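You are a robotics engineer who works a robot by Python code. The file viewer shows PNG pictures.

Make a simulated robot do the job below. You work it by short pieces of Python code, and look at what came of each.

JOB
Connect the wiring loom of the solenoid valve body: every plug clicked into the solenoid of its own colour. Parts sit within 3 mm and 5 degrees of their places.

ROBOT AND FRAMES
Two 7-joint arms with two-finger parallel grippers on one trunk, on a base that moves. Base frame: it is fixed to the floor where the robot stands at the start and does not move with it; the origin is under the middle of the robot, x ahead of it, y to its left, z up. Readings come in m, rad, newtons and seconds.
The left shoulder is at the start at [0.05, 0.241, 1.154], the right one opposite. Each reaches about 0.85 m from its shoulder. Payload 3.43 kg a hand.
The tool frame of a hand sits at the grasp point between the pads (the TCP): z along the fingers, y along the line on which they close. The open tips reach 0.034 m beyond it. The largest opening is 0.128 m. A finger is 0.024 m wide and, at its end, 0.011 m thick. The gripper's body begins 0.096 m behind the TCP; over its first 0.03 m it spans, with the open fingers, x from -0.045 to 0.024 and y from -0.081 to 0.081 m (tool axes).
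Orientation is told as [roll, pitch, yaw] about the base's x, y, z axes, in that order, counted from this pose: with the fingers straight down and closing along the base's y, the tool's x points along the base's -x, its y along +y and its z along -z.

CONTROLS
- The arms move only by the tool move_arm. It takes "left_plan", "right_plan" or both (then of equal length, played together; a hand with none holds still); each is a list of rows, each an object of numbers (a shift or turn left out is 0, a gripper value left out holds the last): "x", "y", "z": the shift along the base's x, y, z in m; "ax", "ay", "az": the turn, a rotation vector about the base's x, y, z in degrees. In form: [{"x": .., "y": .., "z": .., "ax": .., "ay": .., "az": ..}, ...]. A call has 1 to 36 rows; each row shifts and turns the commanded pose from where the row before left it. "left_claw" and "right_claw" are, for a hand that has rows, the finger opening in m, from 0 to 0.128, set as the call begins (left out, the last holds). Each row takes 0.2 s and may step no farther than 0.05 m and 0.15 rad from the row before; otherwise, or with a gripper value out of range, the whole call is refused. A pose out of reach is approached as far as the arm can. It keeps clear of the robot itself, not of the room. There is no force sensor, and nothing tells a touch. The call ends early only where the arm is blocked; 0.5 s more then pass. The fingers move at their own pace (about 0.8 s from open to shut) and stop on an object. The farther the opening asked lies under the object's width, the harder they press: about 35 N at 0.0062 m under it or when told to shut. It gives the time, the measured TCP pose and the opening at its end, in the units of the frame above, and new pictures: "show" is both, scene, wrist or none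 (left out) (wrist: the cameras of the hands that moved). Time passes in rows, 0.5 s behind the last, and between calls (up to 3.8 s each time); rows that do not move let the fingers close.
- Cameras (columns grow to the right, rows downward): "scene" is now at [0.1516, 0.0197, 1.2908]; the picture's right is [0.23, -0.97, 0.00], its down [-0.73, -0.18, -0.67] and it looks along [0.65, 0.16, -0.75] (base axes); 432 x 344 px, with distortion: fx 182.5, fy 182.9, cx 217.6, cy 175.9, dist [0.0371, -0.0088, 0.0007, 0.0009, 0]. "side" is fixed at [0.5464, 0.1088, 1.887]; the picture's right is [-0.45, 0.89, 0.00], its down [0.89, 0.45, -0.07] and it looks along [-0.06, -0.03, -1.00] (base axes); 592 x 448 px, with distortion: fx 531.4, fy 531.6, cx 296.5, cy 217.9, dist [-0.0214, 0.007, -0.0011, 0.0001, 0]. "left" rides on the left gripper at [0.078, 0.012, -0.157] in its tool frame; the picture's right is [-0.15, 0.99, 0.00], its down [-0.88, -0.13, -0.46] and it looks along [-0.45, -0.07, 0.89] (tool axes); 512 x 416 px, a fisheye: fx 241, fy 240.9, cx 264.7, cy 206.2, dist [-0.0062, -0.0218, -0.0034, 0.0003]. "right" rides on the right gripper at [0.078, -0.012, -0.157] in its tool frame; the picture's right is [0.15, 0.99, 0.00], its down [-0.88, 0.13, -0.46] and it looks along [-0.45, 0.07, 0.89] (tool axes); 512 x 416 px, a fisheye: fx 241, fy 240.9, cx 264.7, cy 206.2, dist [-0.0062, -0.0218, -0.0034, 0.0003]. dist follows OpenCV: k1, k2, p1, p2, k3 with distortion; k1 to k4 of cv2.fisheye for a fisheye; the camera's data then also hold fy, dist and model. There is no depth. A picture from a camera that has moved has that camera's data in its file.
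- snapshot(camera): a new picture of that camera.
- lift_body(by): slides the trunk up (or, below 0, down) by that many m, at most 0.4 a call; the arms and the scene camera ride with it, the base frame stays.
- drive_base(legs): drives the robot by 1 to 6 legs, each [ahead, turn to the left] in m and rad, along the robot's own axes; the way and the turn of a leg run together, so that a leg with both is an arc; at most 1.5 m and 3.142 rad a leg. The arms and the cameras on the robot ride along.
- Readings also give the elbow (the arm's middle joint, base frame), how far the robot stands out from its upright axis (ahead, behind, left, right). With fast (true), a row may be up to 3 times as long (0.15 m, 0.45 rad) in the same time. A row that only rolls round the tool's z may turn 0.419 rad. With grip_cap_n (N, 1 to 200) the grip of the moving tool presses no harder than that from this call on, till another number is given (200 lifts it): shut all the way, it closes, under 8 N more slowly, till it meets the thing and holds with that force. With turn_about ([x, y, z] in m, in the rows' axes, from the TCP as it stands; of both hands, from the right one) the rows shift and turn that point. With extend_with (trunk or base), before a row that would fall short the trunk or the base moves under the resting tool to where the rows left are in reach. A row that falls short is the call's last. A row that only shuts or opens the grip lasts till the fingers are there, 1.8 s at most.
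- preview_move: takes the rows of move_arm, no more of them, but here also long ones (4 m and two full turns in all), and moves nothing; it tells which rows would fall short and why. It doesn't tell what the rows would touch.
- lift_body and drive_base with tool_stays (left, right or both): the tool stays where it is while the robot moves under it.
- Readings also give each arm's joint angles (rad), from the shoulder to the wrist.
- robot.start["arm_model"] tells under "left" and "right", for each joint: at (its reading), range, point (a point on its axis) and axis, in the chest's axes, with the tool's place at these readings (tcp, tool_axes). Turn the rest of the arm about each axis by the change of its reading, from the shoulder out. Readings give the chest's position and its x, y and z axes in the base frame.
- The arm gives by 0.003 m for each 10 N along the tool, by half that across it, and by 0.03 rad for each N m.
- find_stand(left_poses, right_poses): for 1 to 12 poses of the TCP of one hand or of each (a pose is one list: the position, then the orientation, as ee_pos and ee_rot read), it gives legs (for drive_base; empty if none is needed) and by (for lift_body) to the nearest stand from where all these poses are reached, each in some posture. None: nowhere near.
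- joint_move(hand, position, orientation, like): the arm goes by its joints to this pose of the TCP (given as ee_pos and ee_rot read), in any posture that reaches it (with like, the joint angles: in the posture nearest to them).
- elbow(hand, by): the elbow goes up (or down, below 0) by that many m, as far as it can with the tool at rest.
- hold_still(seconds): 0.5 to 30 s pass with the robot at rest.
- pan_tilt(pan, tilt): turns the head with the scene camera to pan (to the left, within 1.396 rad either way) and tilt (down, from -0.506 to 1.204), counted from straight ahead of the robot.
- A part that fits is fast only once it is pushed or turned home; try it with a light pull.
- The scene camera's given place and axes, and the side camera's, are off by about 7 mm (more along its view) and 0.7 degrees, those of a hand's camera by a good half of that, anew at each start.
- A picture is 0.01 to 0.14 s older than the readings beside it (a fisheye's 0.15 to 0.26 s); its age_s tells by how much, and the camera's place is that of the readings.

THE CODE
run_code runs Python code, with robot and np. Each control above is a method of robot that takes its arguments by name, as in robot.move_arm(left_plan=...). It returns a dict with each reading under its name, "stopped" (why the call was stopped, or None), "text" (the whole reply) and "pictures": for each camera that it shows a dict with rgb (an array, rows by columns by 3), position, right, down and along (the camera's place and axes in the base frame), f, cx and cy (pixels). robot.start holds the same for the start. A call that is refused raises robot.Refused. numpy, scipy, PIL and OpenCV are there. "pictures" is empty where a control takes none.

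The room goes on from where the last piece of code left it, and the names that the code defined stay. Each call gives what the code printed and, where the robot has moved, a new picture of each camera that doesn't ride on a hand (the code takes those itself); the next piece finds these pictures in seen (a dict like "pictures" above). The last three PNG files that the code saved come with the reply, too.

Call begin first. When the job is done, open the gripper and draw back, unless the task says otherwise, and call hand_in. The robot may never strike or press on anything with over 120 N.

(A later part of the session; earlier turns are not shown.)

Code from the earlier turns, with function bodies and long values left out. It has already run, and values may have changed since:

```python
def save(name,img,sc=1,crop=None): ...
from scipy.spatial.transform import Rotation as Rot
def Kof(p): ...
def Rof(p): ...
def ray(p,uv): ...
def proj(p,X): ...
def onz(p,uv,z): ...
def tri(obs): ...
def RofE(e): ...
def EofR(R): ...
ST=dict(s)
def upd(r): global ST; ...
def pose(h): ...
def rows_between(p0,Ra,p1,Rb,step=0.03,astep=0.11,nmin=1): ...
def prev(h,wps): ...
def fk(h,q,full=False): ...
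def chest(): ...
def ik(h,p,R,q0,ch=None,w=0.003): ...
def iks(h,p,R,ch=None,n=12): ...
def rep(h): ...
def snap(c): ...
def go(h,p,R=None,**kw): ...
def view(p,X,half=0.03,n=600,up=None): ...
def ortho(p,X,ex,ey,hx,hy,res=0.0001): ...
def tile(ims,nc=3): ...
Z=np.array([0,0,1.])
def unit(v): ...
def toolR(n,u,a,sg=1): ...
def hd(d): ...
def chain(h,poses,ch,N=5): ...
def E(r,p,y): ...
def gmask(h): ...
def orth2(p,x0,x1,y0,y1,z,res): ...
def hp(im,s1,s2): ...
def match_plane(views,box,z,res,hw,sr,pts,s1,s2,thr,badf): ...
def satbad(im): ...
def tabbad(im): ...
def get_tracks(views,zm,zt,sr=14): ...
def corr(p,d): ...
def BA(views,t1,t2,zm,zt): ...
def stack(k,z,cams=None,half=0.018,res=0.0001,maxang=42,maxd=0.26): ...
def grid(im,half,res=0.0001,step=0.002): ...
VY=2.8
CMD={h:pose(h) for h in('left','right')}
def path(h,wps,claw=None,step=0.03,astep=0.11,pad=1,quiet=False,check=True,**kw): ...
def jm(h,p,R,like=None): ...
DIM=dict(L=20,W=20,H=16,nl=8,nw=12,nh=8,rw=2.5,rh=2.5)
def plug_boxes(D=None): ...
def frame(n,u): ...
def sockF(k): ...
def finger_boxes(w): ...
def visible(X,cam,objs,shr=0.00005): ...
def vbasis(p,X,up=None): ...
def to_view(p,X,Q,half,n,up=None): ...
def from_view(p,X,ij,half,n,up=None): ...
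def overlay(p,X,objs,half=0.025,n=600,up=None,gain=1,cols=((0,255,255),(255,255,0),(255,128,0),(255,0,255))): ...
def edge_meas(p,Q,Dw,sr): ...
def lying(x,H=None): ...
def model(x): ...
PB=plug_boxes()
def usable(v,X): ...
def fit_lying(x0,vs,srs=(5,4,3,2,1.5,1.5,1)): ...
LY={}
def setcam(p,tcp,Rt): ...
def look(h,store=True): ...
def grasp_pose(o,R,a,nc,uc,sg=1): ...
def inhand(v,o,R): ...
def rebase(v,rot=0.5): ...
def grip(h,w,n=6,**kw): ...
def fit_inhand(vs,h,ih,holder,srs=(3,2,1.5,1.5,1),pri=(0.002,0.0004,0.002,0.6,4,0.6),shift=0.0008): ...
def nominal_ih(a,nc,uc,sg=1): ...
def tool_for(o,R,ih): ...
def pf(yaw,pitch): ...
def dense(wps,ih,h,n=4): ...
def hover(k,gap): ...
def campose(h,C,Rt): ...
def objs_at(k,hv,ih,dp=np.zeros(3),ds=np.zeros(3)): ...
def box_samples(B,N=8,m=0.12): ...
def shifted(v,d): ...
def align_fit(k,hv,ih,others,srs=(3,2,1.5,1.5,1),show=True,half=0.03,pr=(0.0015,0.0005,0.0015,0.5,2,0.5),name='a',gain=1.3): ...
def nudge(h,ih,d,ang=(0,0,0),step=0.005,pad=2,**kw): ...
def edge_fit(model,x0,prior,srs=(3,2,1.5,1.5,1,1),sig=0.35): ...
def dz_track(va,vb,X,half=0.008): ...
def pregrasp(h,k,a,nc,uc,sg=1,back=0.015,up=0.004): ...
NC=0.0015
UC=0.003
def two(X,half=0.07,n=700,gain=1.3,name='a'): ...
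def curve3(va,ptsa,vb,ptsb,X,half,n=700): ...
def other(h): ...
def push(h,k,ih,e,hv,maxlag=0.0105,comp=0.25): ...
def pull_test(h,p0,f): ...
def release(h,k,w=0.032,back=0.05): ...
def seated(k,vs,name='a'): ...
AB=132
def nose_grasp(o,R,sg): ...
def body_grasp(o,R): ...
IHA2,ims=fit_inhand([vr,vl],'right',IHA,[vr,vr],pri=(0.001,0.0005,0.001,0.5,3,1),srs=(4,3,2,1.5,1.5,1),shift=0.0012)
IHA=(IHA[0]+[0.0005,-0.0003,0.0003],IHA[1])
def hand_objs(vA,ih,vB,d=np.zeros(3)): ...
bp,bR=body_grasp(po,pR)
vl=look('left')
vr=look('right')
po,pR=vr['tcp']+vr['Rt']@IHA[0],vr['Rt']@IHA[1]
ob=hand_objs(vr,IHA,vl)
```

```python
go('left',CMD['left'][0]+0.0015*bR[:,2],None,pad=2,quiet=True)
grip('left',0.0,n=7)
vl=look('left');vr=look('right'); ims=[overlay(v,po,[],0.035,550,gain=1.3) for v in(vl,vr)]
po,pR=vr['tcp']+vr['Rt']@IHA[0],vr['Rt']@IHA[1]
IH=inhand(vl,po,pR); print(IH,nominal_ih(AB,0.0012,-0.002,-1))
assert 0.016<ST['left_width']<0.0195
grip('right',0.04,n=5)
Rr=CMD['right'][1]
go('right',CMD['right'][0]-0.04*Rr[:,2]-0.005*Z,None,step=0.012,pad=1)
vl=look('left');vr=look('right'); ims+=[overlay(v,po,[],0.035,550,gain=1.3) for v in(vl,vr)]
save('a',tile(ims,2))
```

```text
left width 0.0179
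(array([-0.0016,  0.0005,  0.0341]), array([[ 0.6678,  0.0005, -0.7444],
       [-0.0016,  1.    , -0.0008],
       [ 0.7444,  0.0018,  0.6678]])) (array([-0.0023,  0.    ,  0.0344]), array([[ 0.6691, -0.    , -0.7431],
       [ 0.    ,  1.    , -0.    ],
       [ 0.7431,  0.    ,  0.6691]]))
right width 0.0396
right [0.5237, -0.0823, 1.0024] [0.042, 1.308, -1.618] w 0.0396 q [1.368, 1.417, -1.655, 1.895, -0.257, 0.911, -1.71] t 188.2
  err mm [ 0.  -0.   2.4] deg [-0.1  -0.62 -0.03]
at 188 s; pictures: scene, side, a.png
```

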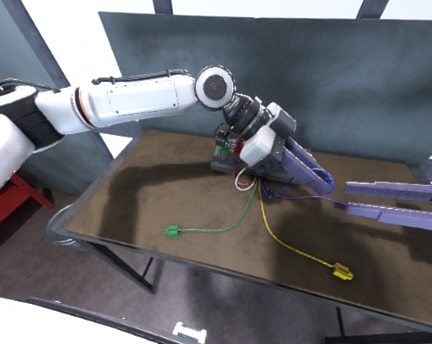

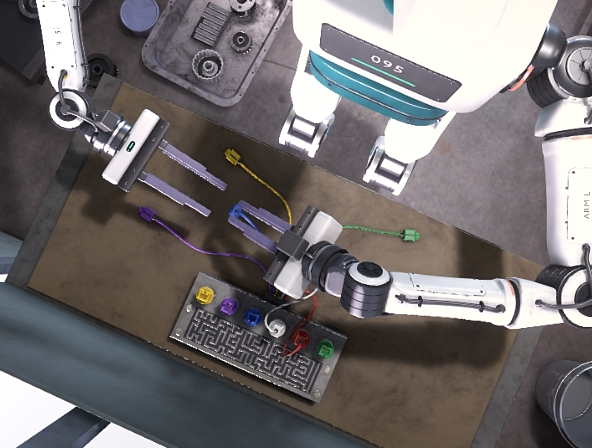

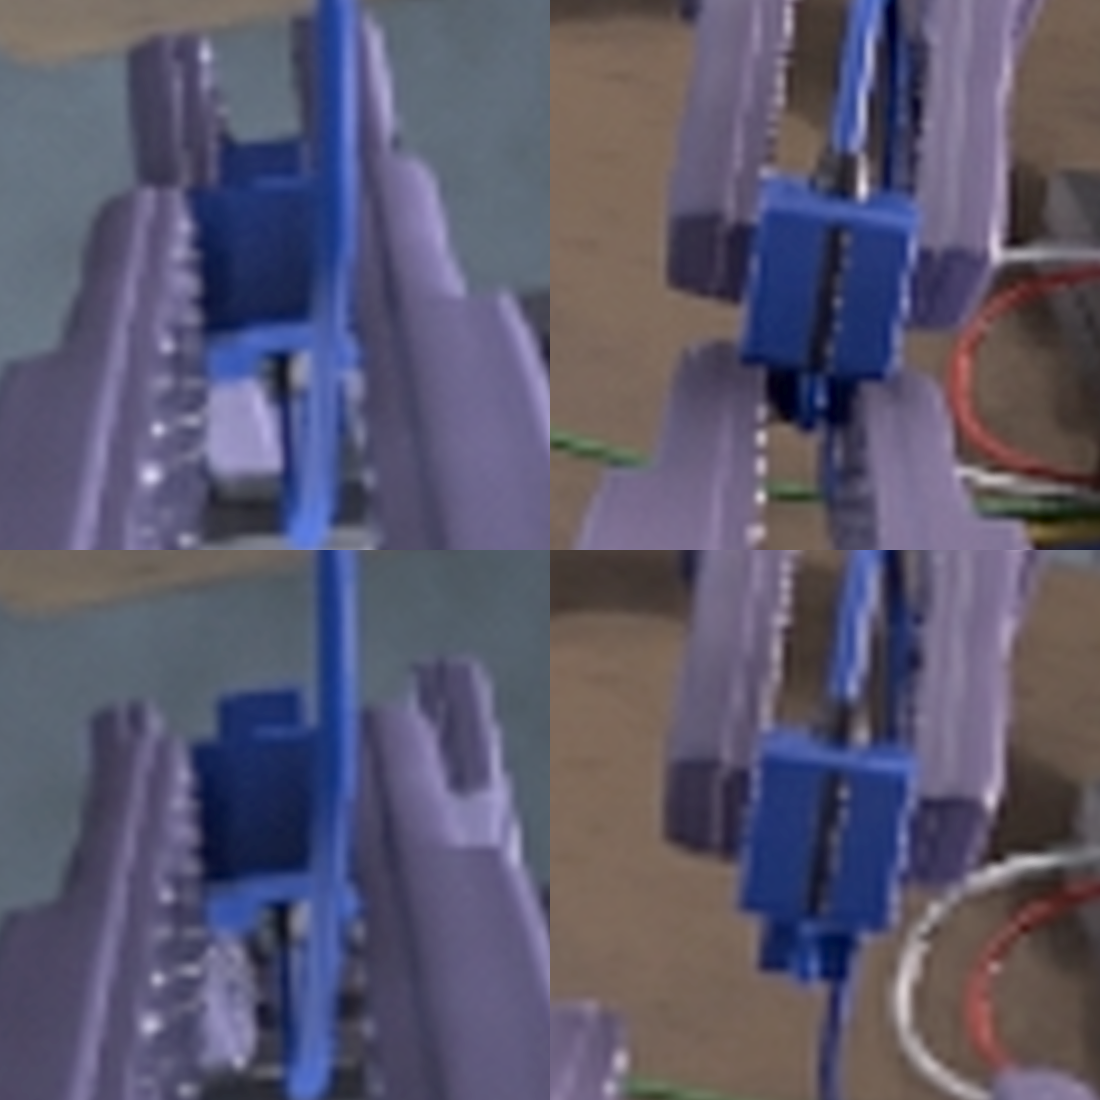

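```python
IH=(np.array([-0.0016,0.0001,0.0341]),nominal_ih(AB,0,0,-1)[1])
path('left',dense([([0.565,0.02,1.025],pf(-50,88)),([0.61,0.05,1.02],pf(VY,90))],IH,'left'),step=0.02,astep=0.09,pad=2)
go('right',CMD['right'][0]+[0.12,0.05,0.0],Rot.from_euler('z',8,degrees=True).as_matrix()@CMD['right'][1],pad=2)
vl=look('left');vr=look('right'); save('b',np.hstack([vl['rgb'],vr['rgb']]),1.4)
IH2,ims=fit_inhand([vl,vr],'left',IH,[vl,vl],pri=(0.001,0.0004,0.001,0.4,3,0.4),srs=(3,2,1.5,1.5,1),shift=0.001)
save('a',np.hstack(ims))
```

```text
left [0.5874, 0.0506, 1.0451] [-0.002, -0.735, 0.049] w 0.0179 q [2.058, 0.002, -1.777, 1.778, 1.283, -1.429, 1.831] t 193.4
  err mm [1.4 1.9 0.8] deg [-0.08 -0.12 -0.07]
right [0.6442, -0.0312, 1.0001] [0.011, 1.312, -1.509] w 0.0396 q [1.408, 0.911, -1.632, 1.293, -0.237, 1.155, -1.691] t 195.0
  err mm [0.5 1.1 0.1] deg [ 0.18 -0.15 -0.07]
d mm [1.   0.34 0.48] deg [-0.16  0.64 -0.04] sd [0.29 0.22 0.63] [0.38 0.52 0.37] shift [-0.   0.  -0.   0.4  0.6  0.6]
at 195 s; pictures: scene, side, b.png, a.png
```

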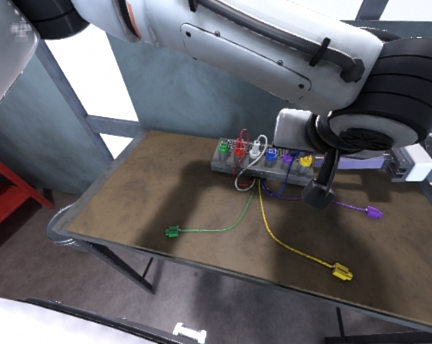

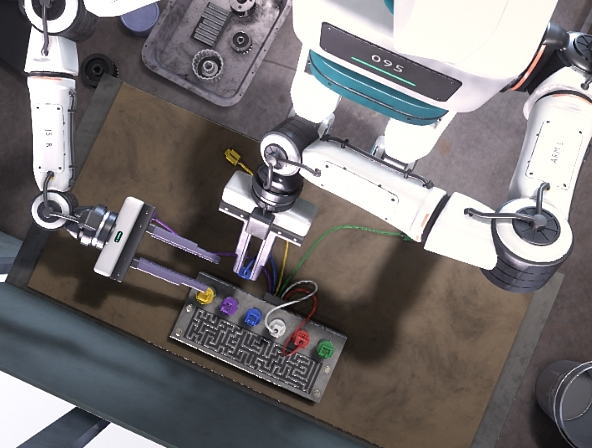

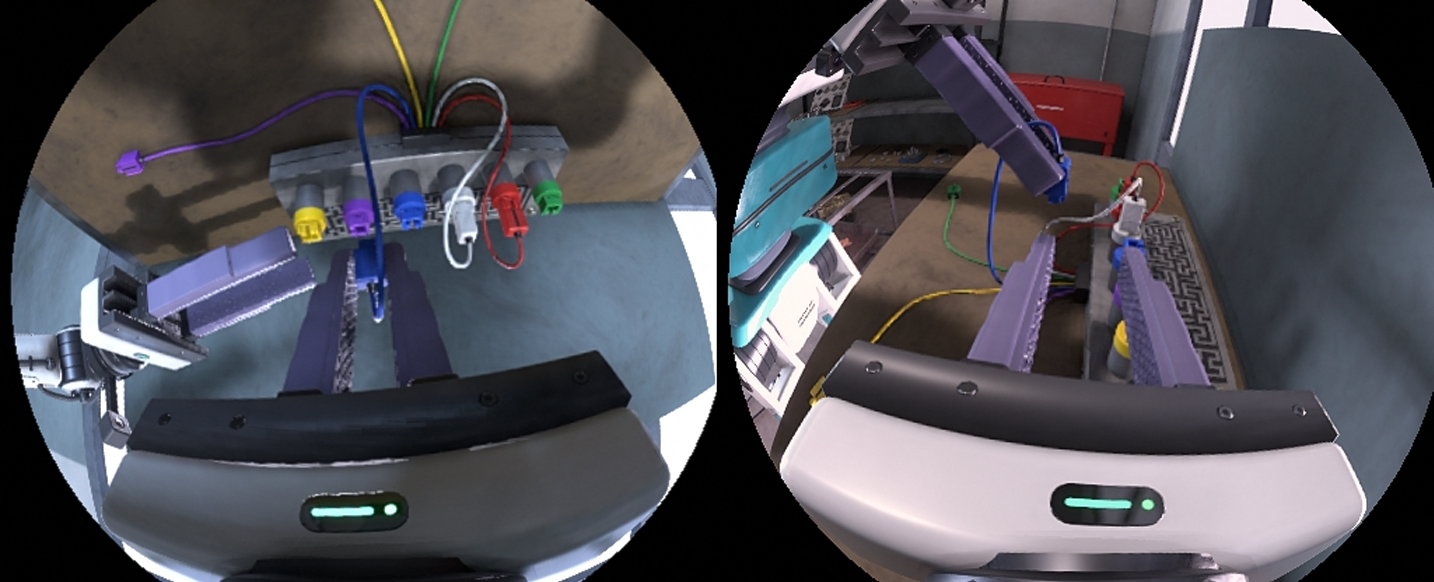

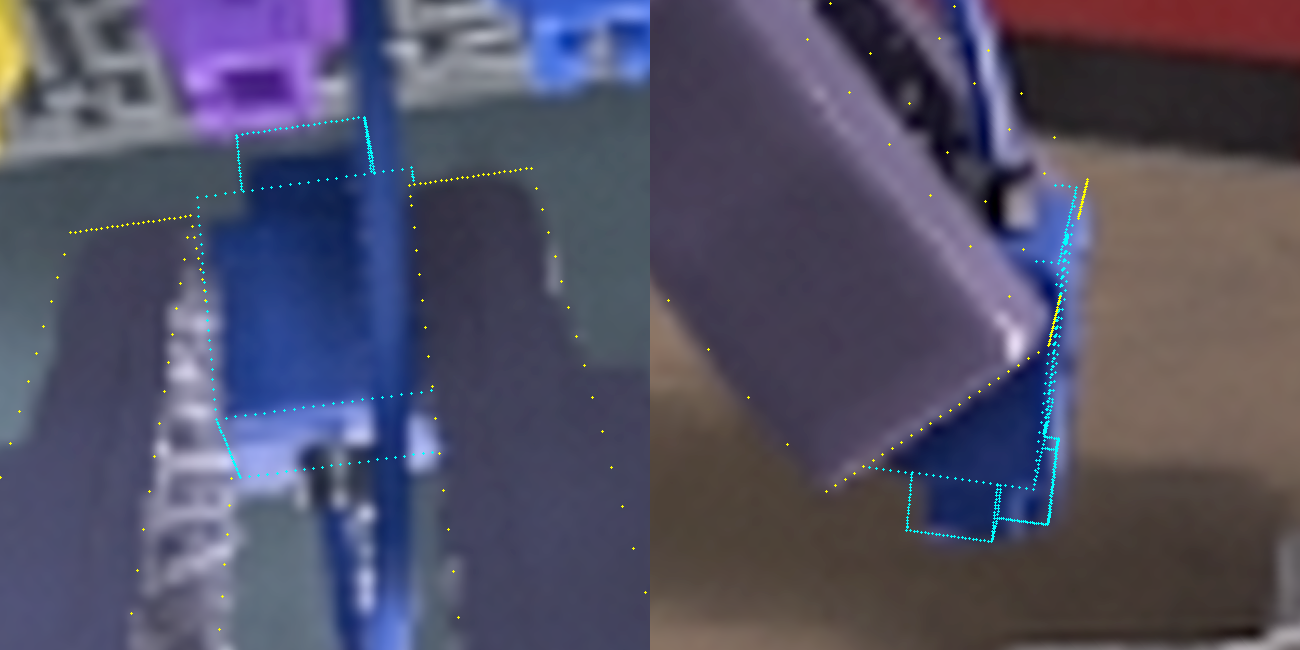

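```python
IH2,ims=fit_inhand([vl,vr],'left',(np.array([-0.0032,0.0002,0.0355]),IH[1]),[vl,vl],pri=(0.001,0.0003,0.001,0.4,3,0.4),srs=(1.5,1.5,1,1),shift=0.0007)
print(IH2); po=vl['tcp']+vl['Rt']@IH2[0]
save('a',tile(ims+[overlay(v,po,[],0.03,650,gain=1.6) for v in(vl,vr)],2))
```

```text
d mm [-0.22  0.41 -0.21] deg [-0.02  2.94  0.02] sd [0.26 0.16 0.52] [0.37 0.47 0.36] shift [ 0.  -0.  -0.  -0.7 -0.  -0.3]
(array([-0.0034,  0.0006,  0.0353]), array([[ 0.7064, -0.0004, -0.7078],
       [ 0.0006,  1.    , -0.    ],
       [ 0.7078, -0.0004,  0.7064]]))
at 195 s; pictures: a.png
```

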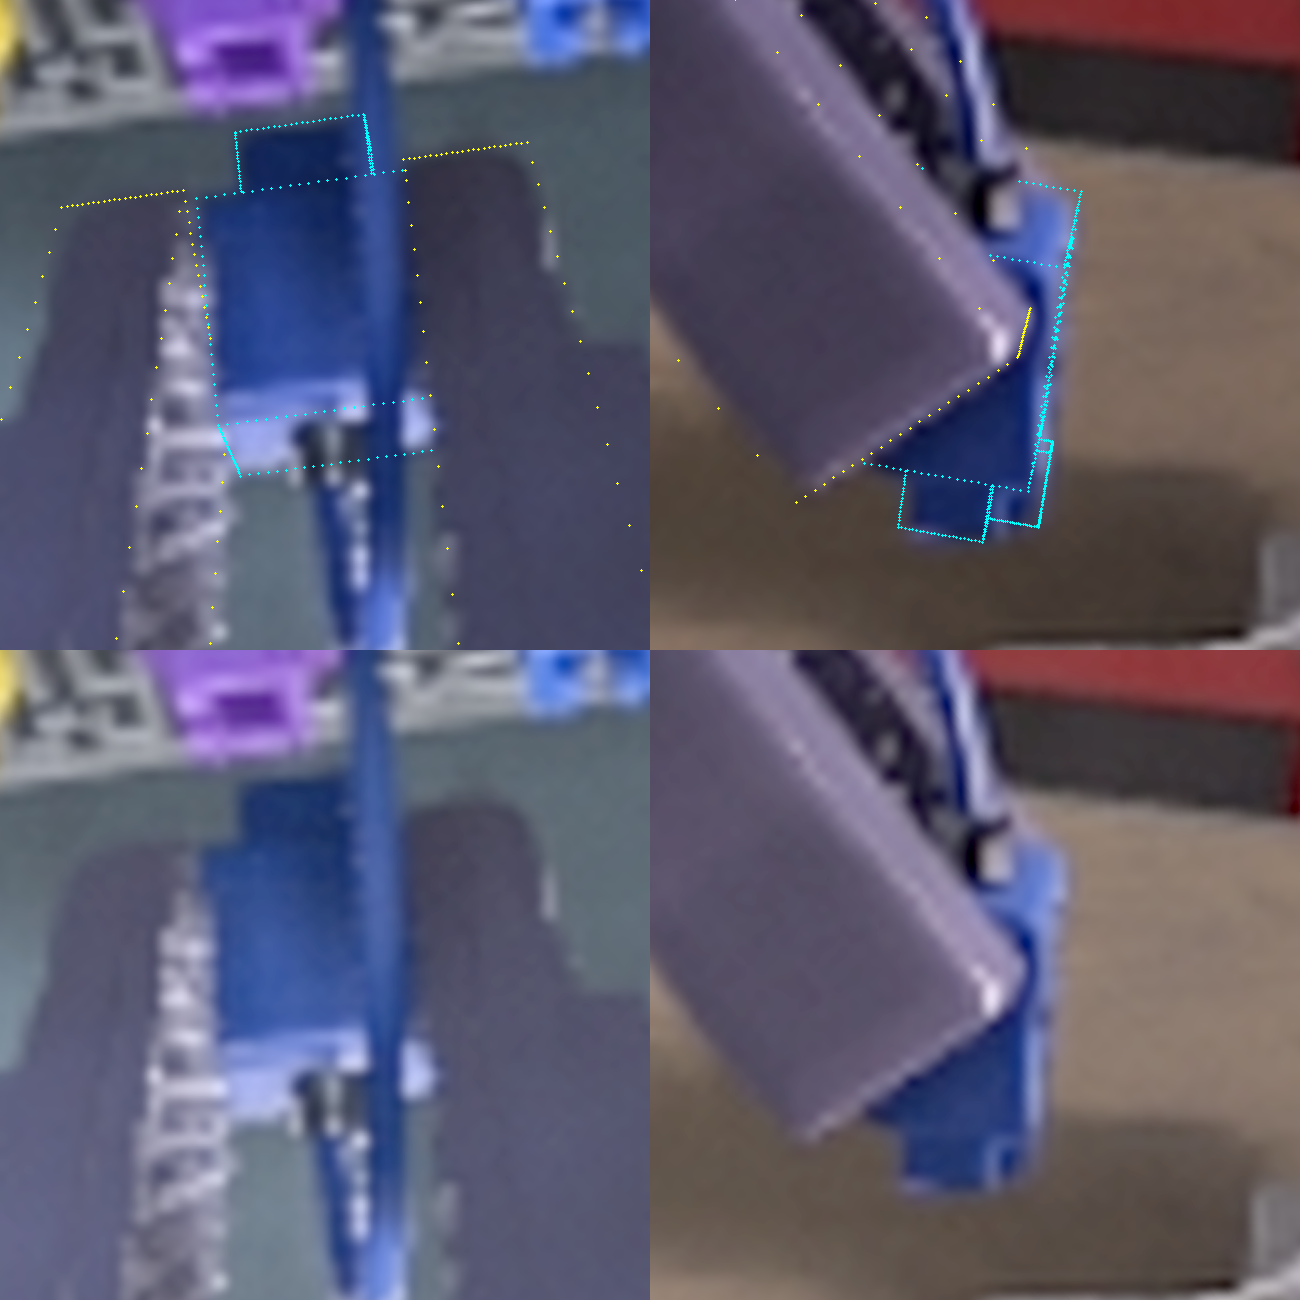

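```python
IH=(np.array([-0.0033,0.0003,0.0355]),nominal_ih(AB+1,0,0,-1)[1])
def Rzx(z,x): z=unit(z); x=unit(np.array(x,float)-z*(z@x)); return np.array([x,np.cross(z,x),z]).T
oR=Rzx(np.cos(np.radians(22))*hd(82)-np.sin(np.radians(22))*Z,hd(172))
op,_=campose('right',[0.675,-0.065,1.03],oR); print(op)
p,R=CMD['right']
wps=[(p+[0,-0.06,0.05],R),([0.72,-0.07,1.05],oR),(op+[0,-0.01,0.04],oR),(op,oR)]
print(prev('right',wps))
path('left',dense([(hover('blue',0.03)[0]+[-0.03,-0.012,0],pf(VY,90)),hover('blue',0.012)],IH,'left',n=2),step=0.012,pad=2)
vl=look('left'); save('a',vl,2)
```

```text
[0.7709 0.0715 0.9822]
every row is in reach
left [0.6583, 0.0898, 1.0038] [0.004, -0.751, 0.044] w 0.0179 q [1.943, 0.093, -1.908, 1.688, 1.134, -1.278, 1.73] t 197.4
  err mm [ 2.2 -0.5 -0.8] deg [ 0.17 -0.02 -0.12]
at 197 s; pictures: scene, side, a.png
```

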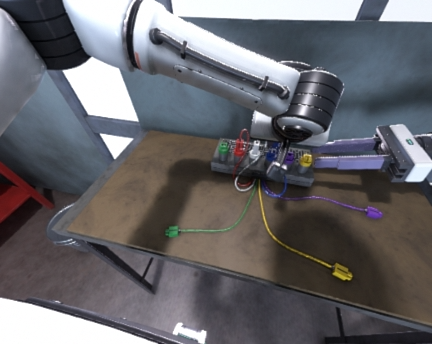

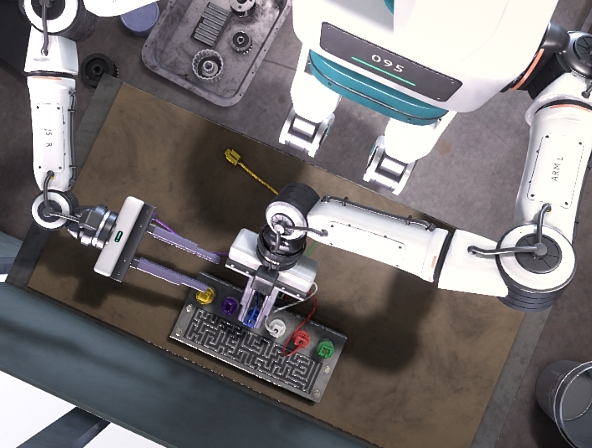

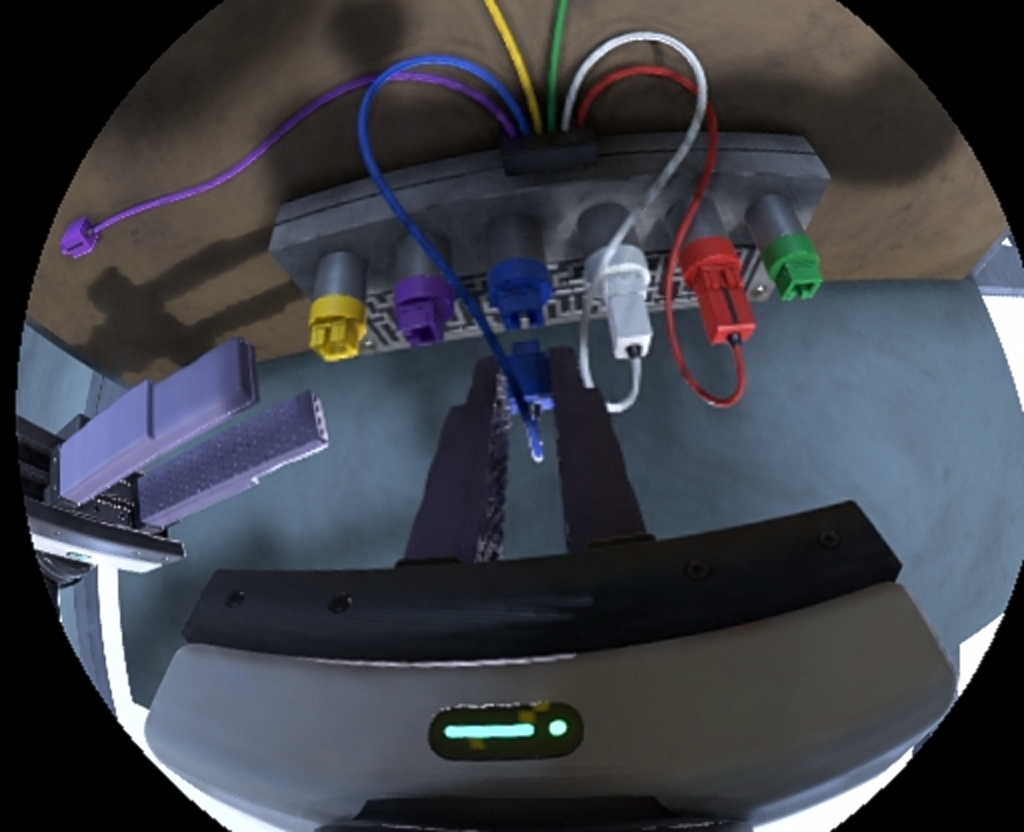

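```python
path('right',wps,claw=0.01,step=0.025,pad=2)
vl=look('left');vr=look('right'); save('b',vr,2)
IH2,e,ang=align_fit('blue',vl,IH,[vr],pr=(0.0008,0.0003,0.0008,0.4,1.5,0.4),gain=1.5,srs=(2,1.5,1.5,1))
```

```text
right [0.7719, 0.0718, 0.9812] [1.187, -0.003, -0.139] w 0.0097 q [1.342, 0.421, -1.374, 0.771, -0.614, 1.061, -3.016] t 203.2
  err mm [ 1.   0.3 -1. ] deg [-0.01 -0.17  0.04]
ih d [-0.13  0.14  0.13] [ 0.17 -1.74  0.03] cam shifts [ 0.   0.2  1.2  0.8 -1.   1.5]
nose tip - rim centre (base mm) [ 2.02  0.15 13.02] tilt deg [ 0.19 -1.73 -0.27]
at 203 s; pictures: scene, side, b.png, a.png
```

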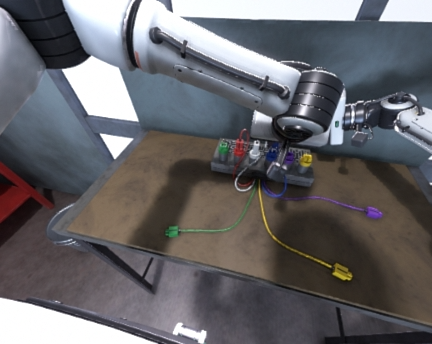

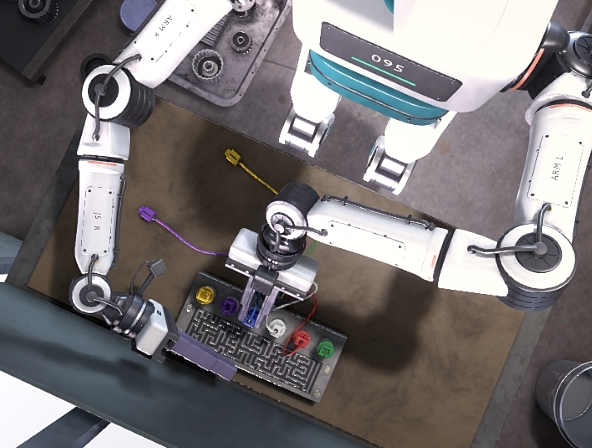

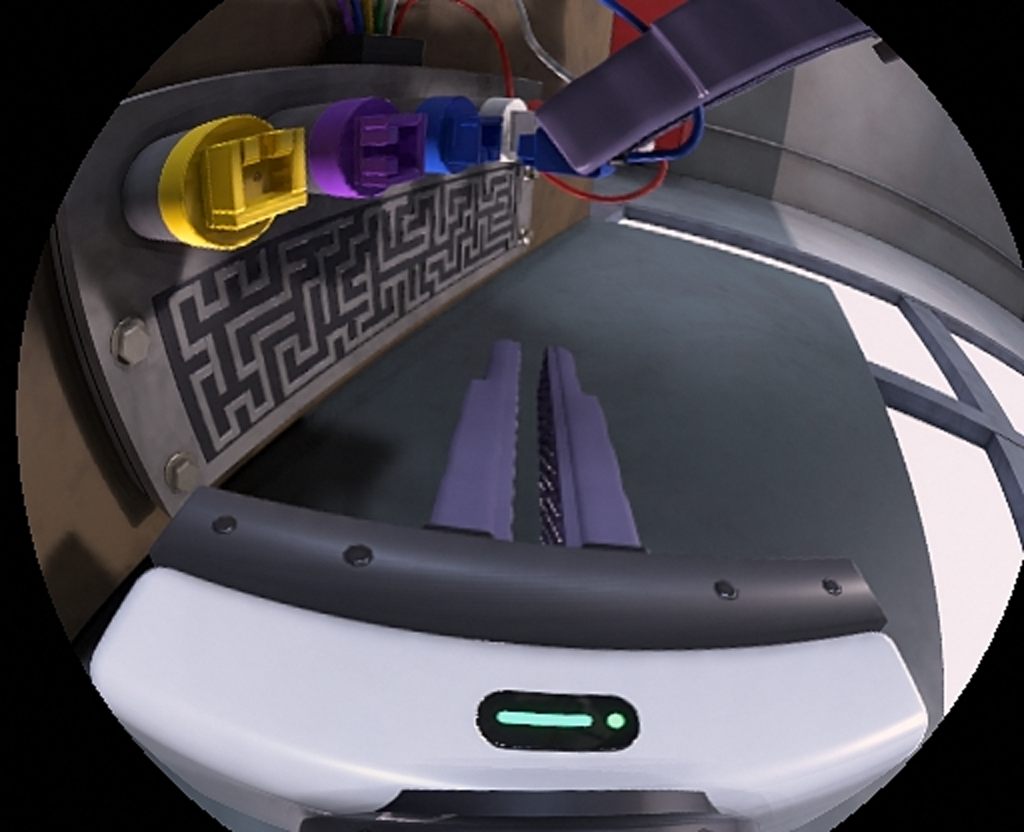

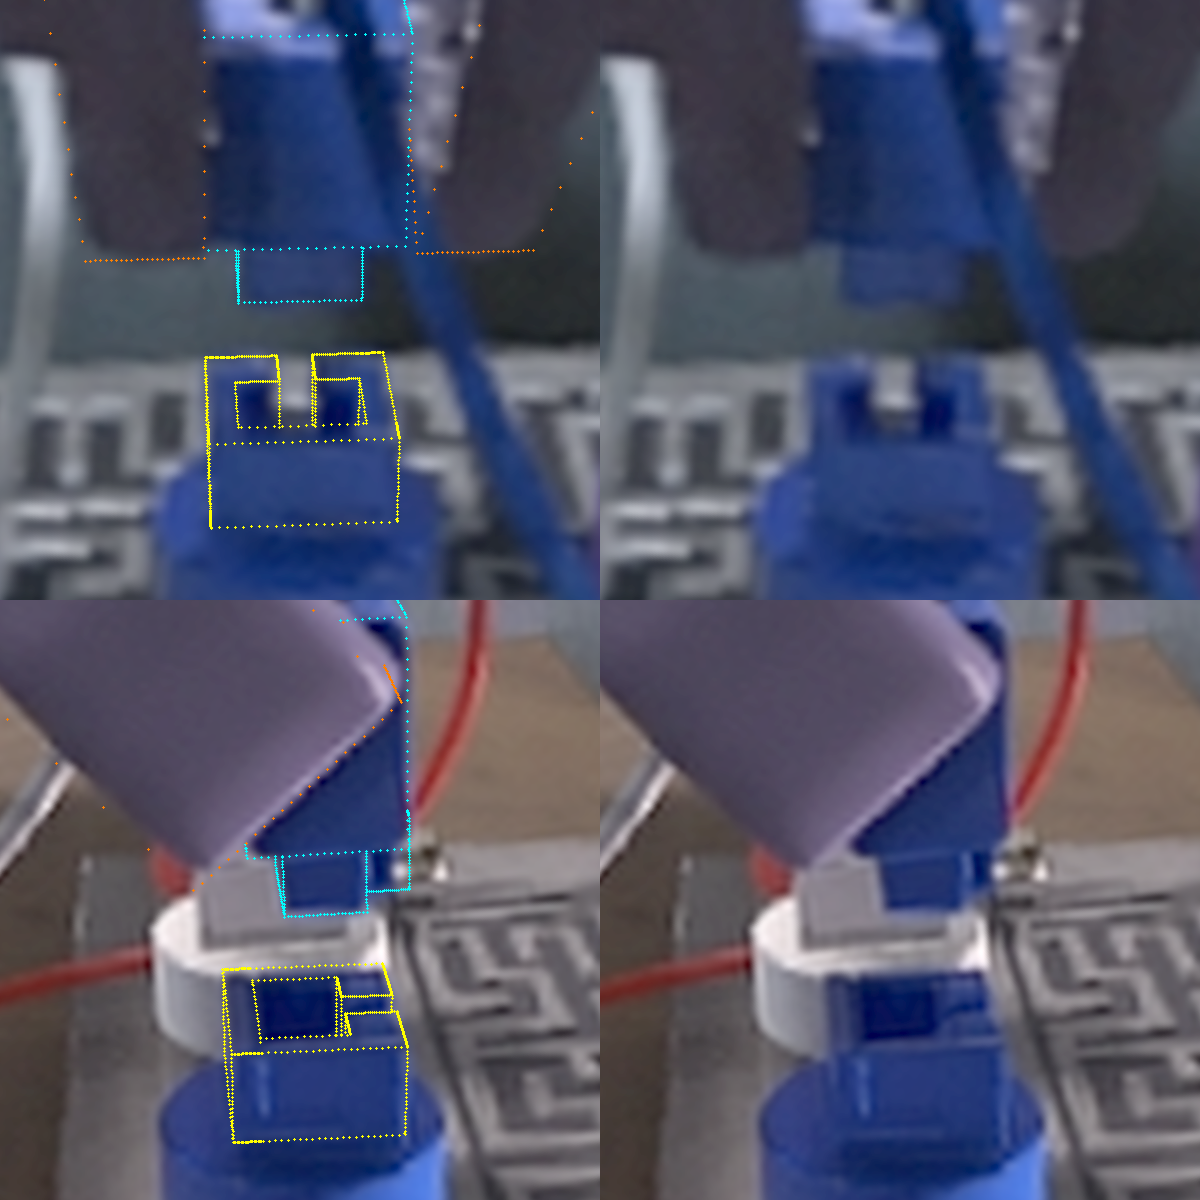

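```python
DIM['rh']=3.0; PB=plug_boxes()
IH=IH2
nudge('left',IH,-e*[0.9,0.9,1]+[0,0,0.0025],-0.75*ang)
vl=look('left');vr=look('right')
IH2,e,ang=align_fit('blue',vl,IH,[vr],pr=(0.0005,0.0003,0.0005,0.3,0.8,0.3),gain=1.5,srs=(2,1.5,1.5,1))
```

```text
left [0.6569, 0.0899, 0.9951] [-0.004, -0.726, 0.056] w 0.0179 q [1.929, 0.091, -1.913, 1.679, 1.145, -1.271, 1.73] t 204.0
  err mm [ 1.7 -0.3  0.4] deg [-0.1   0.09  0.05]
ih d [ 0.22 -0.   -0.06] [0.08 0.13 0.03] cam shifts [-0.5 -0.   0.9  0.3 -1.3  1.2]
nose tip - rim centre (base mm) [-0.19  0.1   2.94] tilt deg [-0.29 -0.22  0.01]
at 204 s; pictures: scene, side, a.png
```

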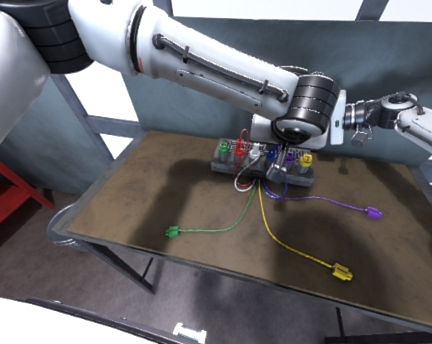

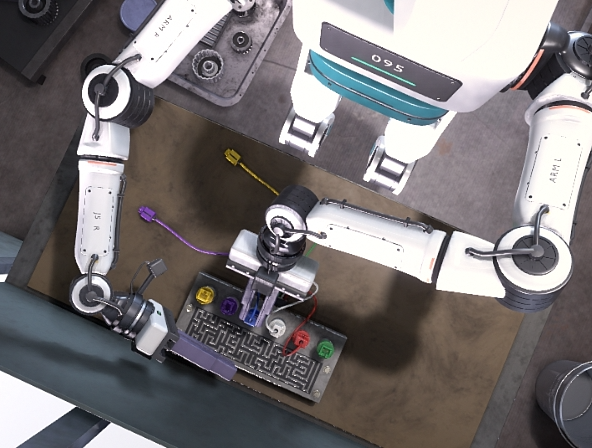

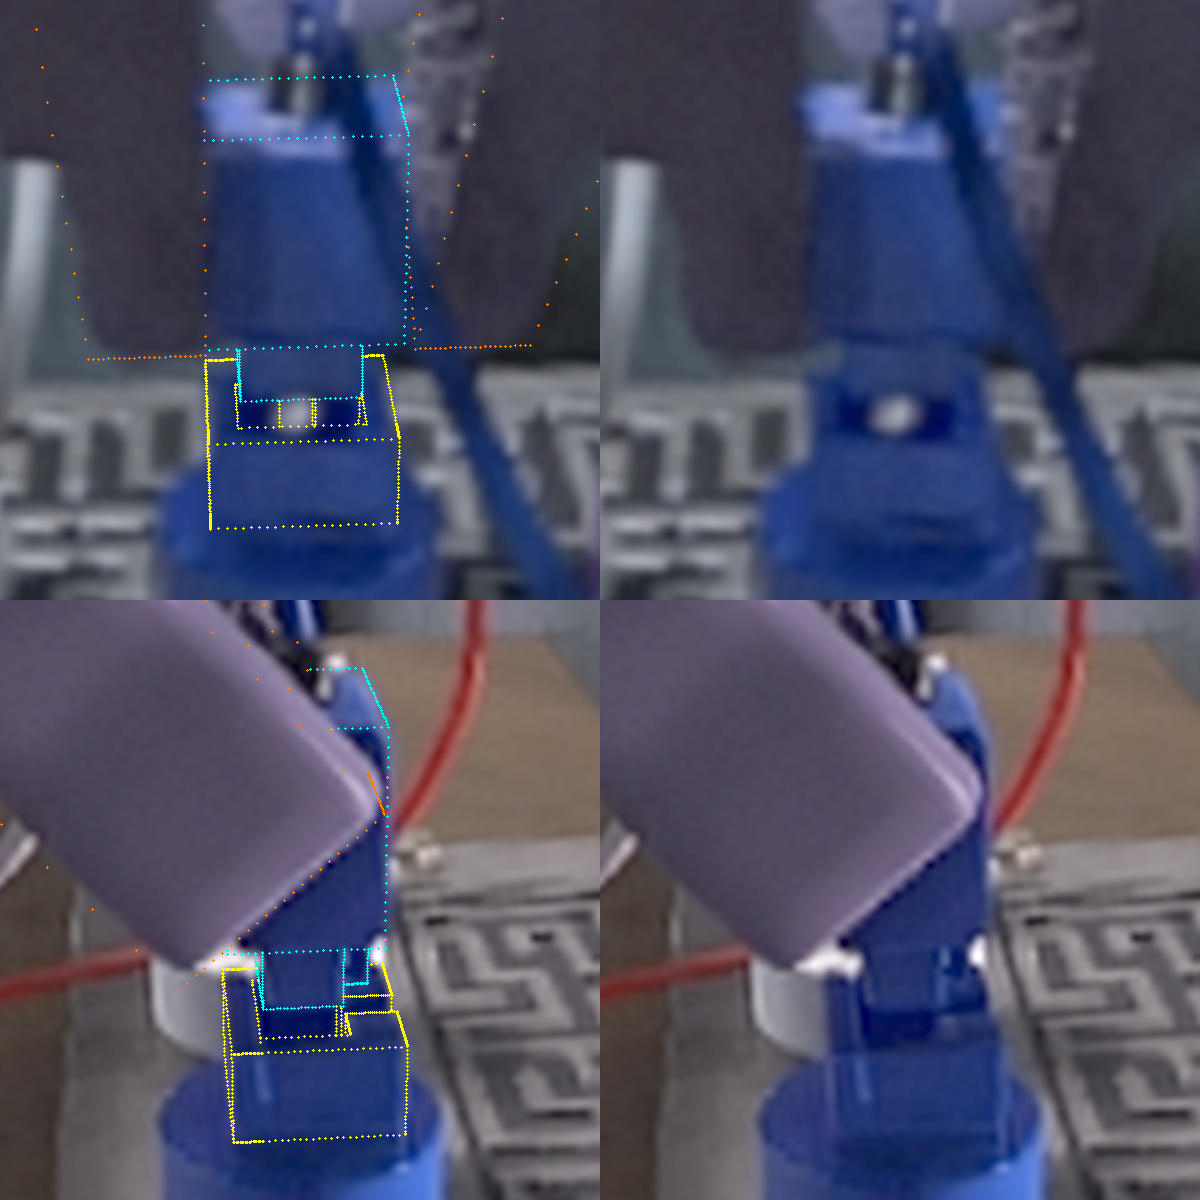

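```python
IH=IH2
p0,f=push('left','blue',IH,e,vl)
vl=look('left');vr=look('right')
IH2,e,ang=align_fit('blue',vl,IH,[vr],pr=(0.0007,0.0003,0.0007,0.3,1,0.3),gain=1.5,srs=(2,1.5,1.5,1))
```

```text
cmd 3.0 depth -1.1 lag 1.2 [0.3 0.4]
cmd 6.0 depth 0.4 lag 2.6 [ 0.2 -0.3]
cmd 9.0 depth 2.7 lag 3.3 [ 0.1 -0.3]
cmd 12.0 depth 1.6 lag 7.5 [-0.3  0.1]
cmd 14.0 depth 6.6 lag 4.4 [ 1.  -0.8]
cmd 17.0 depth 7.1 lag 6.9 [-0.4 -0.7]
cmd 20.0 depth 8.4 lag 8.7 [ 0.1 -0.6]
ih d [ 0.25  0.39 -0.34] [ 0.06  0.68 -0.03] cam shifts [-0.6  0.5  0.8  0.4  0.1 -0.2]
nose tip - rim centre (base mm) [-0.14  0.45 -7.99] tilt deg [-0.25 -0.53  0.18]
at 212 s; pictures: scene, side, a.png
```

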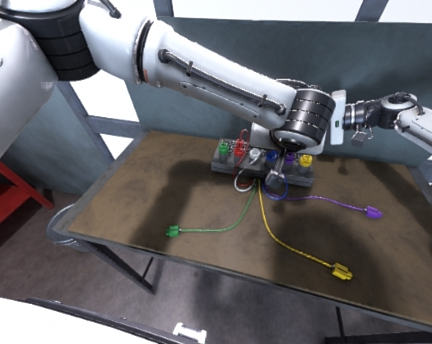

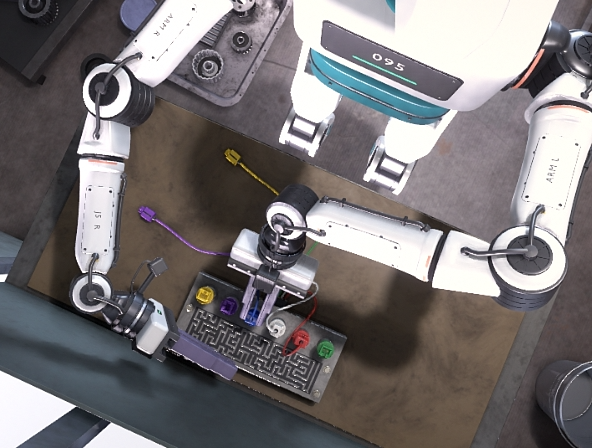

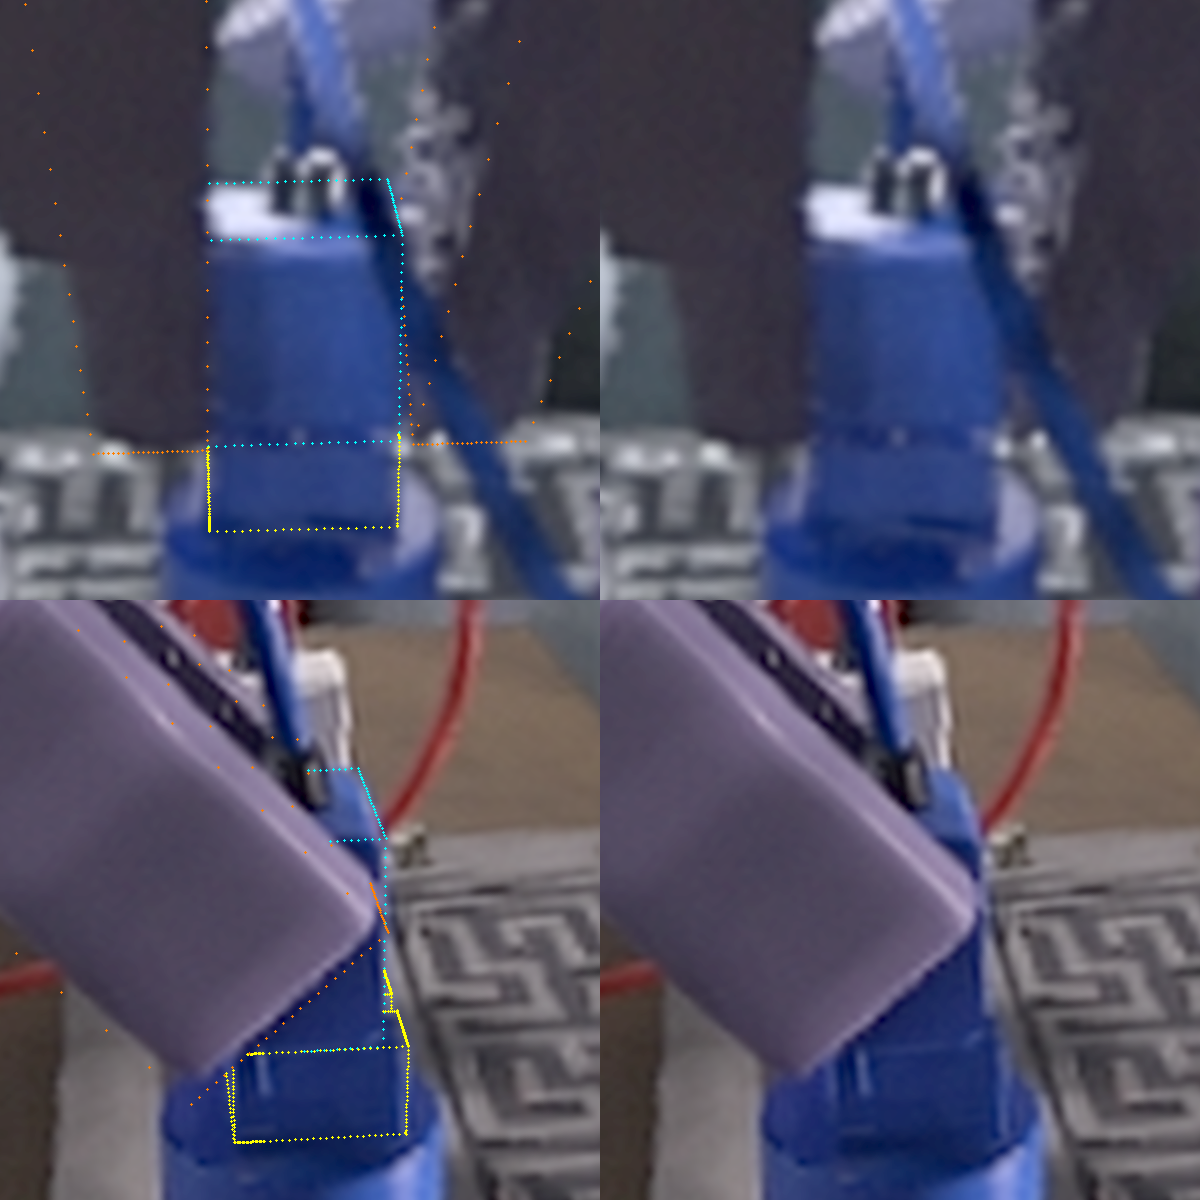

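```python
pv=pull_test('left',p0,f)
release('left','blue',w=0.03,back=0.08)
vl=look('left');vr=look('right'); seated('blue',[vl,vr]); save('b',vl,2)
```

```text
pull cmd 0.0 moved 0.7 [2.1 0.3]
pull cmd 4.0 moved 1.3 [ 2.6 -0.3]
pull cmd 0.0 moved 0.9 [ 2.3 -0.3]
left width 0.0299
left [0.604, 0.0875, 1.0448] [-0.004, -0.732, 0.054] w 0.0299 q [2.053, 0.115, -1.815, 1.84, 1.257, -1.389, 1.798] t 218.9
  err mm [1.8 0.1 1. ] deg [-0.08 -0.25 -0.06]
at 219 s; pictures: scene, side, a.png, b.png
```

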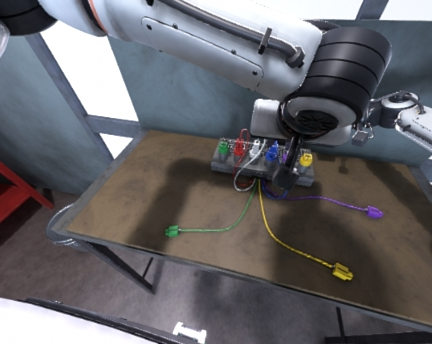

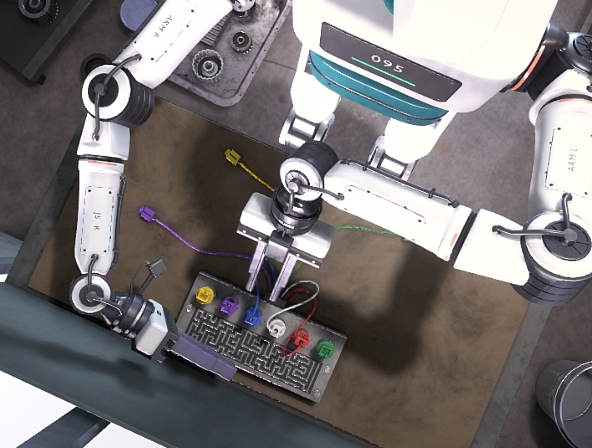

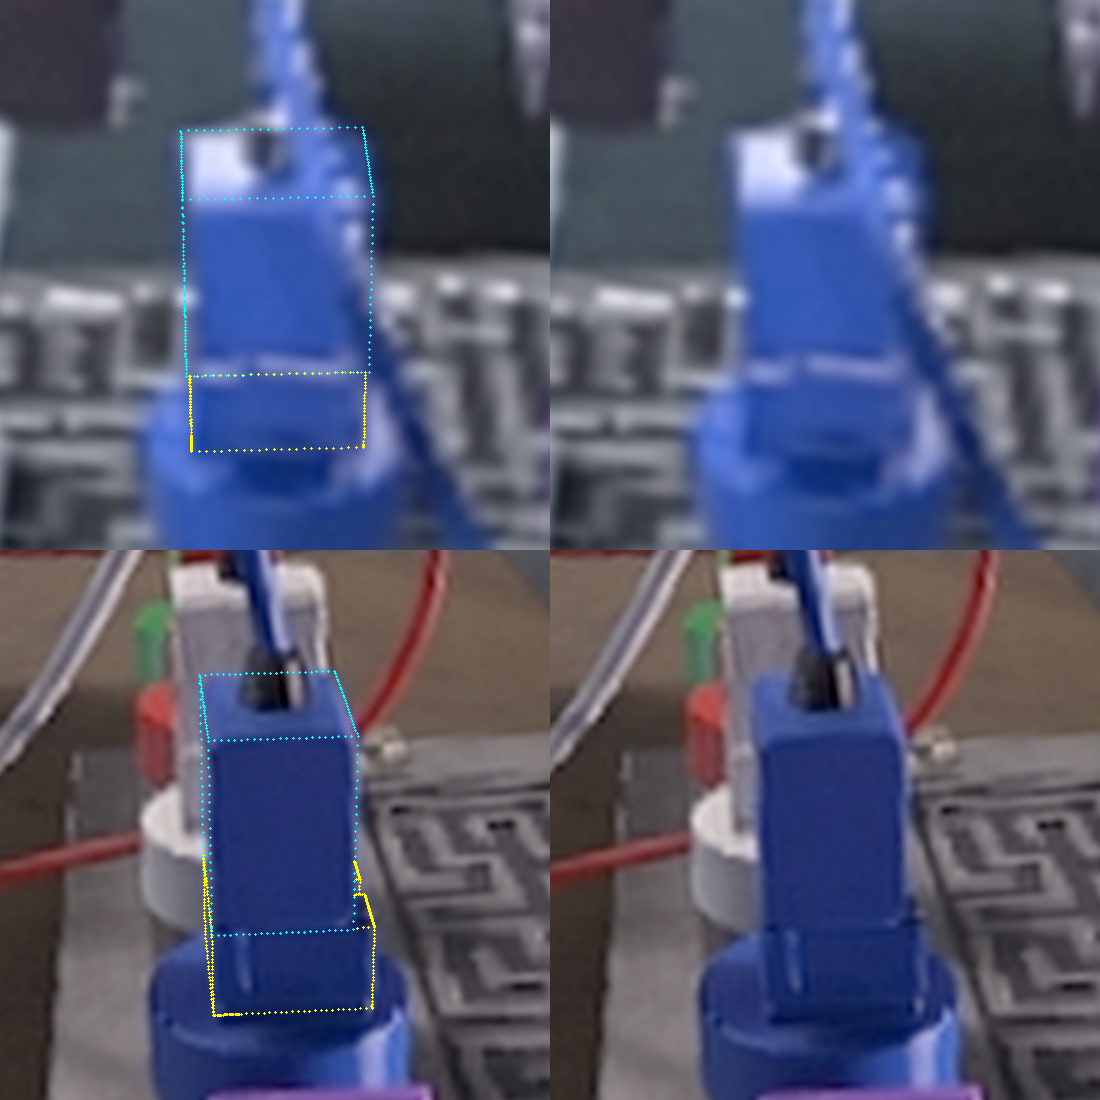

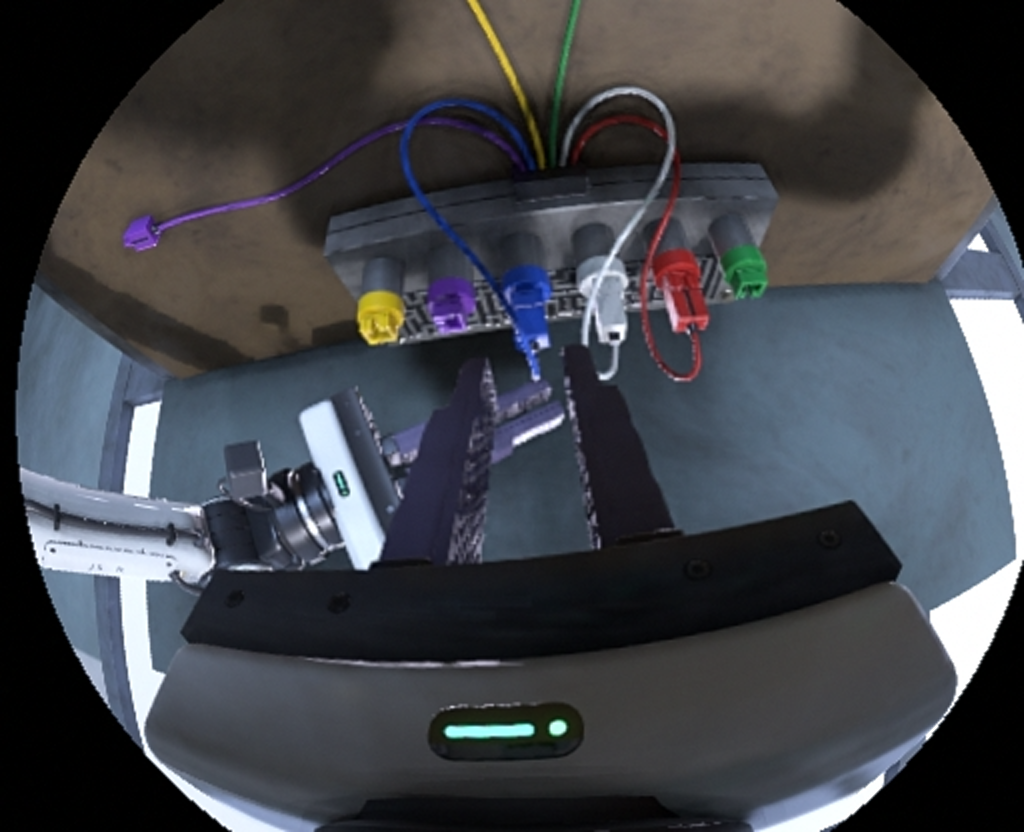

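```python
path('left',[(CMD['left'][0]+[-0.02,0.03,0.04],None),([0.55,0.32,1.09],E(0,-30,0))])
p,R=CMD['right']
path('right',[(p+[-0.005,-0.03,0.07],R),([0.70,-0.08,1.08],E(40,-10,-20)),([0.62,-0.20,1.07],E(0,-15,-20))])
AP=45
o,R=lying(LY['purple']); gp,gR=grasp_pose(o,R,AP,NC,UC)
ch=chest()
b=chain('right',[(gp+[0,-0.03,0.12],toolR(R[:,0],Z,25)),(gp,gR),tool_for(*hover('purple',0.02),nominal_ih(AP,NC,UC))],ch)
for x in b: print(x)
for q,m in iks('right',gp+[0,-0.03,0.12],toolR(R[:,0],Z,25)): print(q,m)
```

```text
left [0.5504, 0.3173, 1.0921] [0.002, -0.522, -0.006] w 0.0299 q [2.183, 0.946, -1.756, 2.189, 1.557, -1.429, 1.199] t 221.3
  err mm [ 0.4 -2.7  2.1] deg [ 0.1   0.09 -0.29]
right [0.6216, -0.1984, 1.0711] [-0.003, -0.268, -0.344] w 0.0097 q [2.171, 0.958, -1.897, 1.747, -1.45, 1.573, -2.018] t 224.9
  err mm [1.6 1.6 1.1] deg [-0.28 -0.28  0.25]
(np.float64(0.24), array([ 2.11,  0.61, -2.12,  1.55, -1.37,  1.73,  2.53]), array([ 1.6 ,  0.65, -1.53,  1.2 , -0.88,  1.24,  2.02]))
[ 2.1114  0.6052 -2.1234  1.5546 -1.3726  1.733   2.5257] 0.2741208079918671
[ 2.0709  0.6243 -2.0592  1.5548  1.7314 -1.7726 -0.6086] 0.2345512447064526
[-1.0317  2.5356  1.0208  1.5548 -1.374   1.7343  2.5261] 0.0300000150149482
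[-1.0315  2.5356  1.0213  1.5549  1.7676 -1.7349 -0.6154] 0.030000001267957987
at 225 s; pictures: scene, side
```

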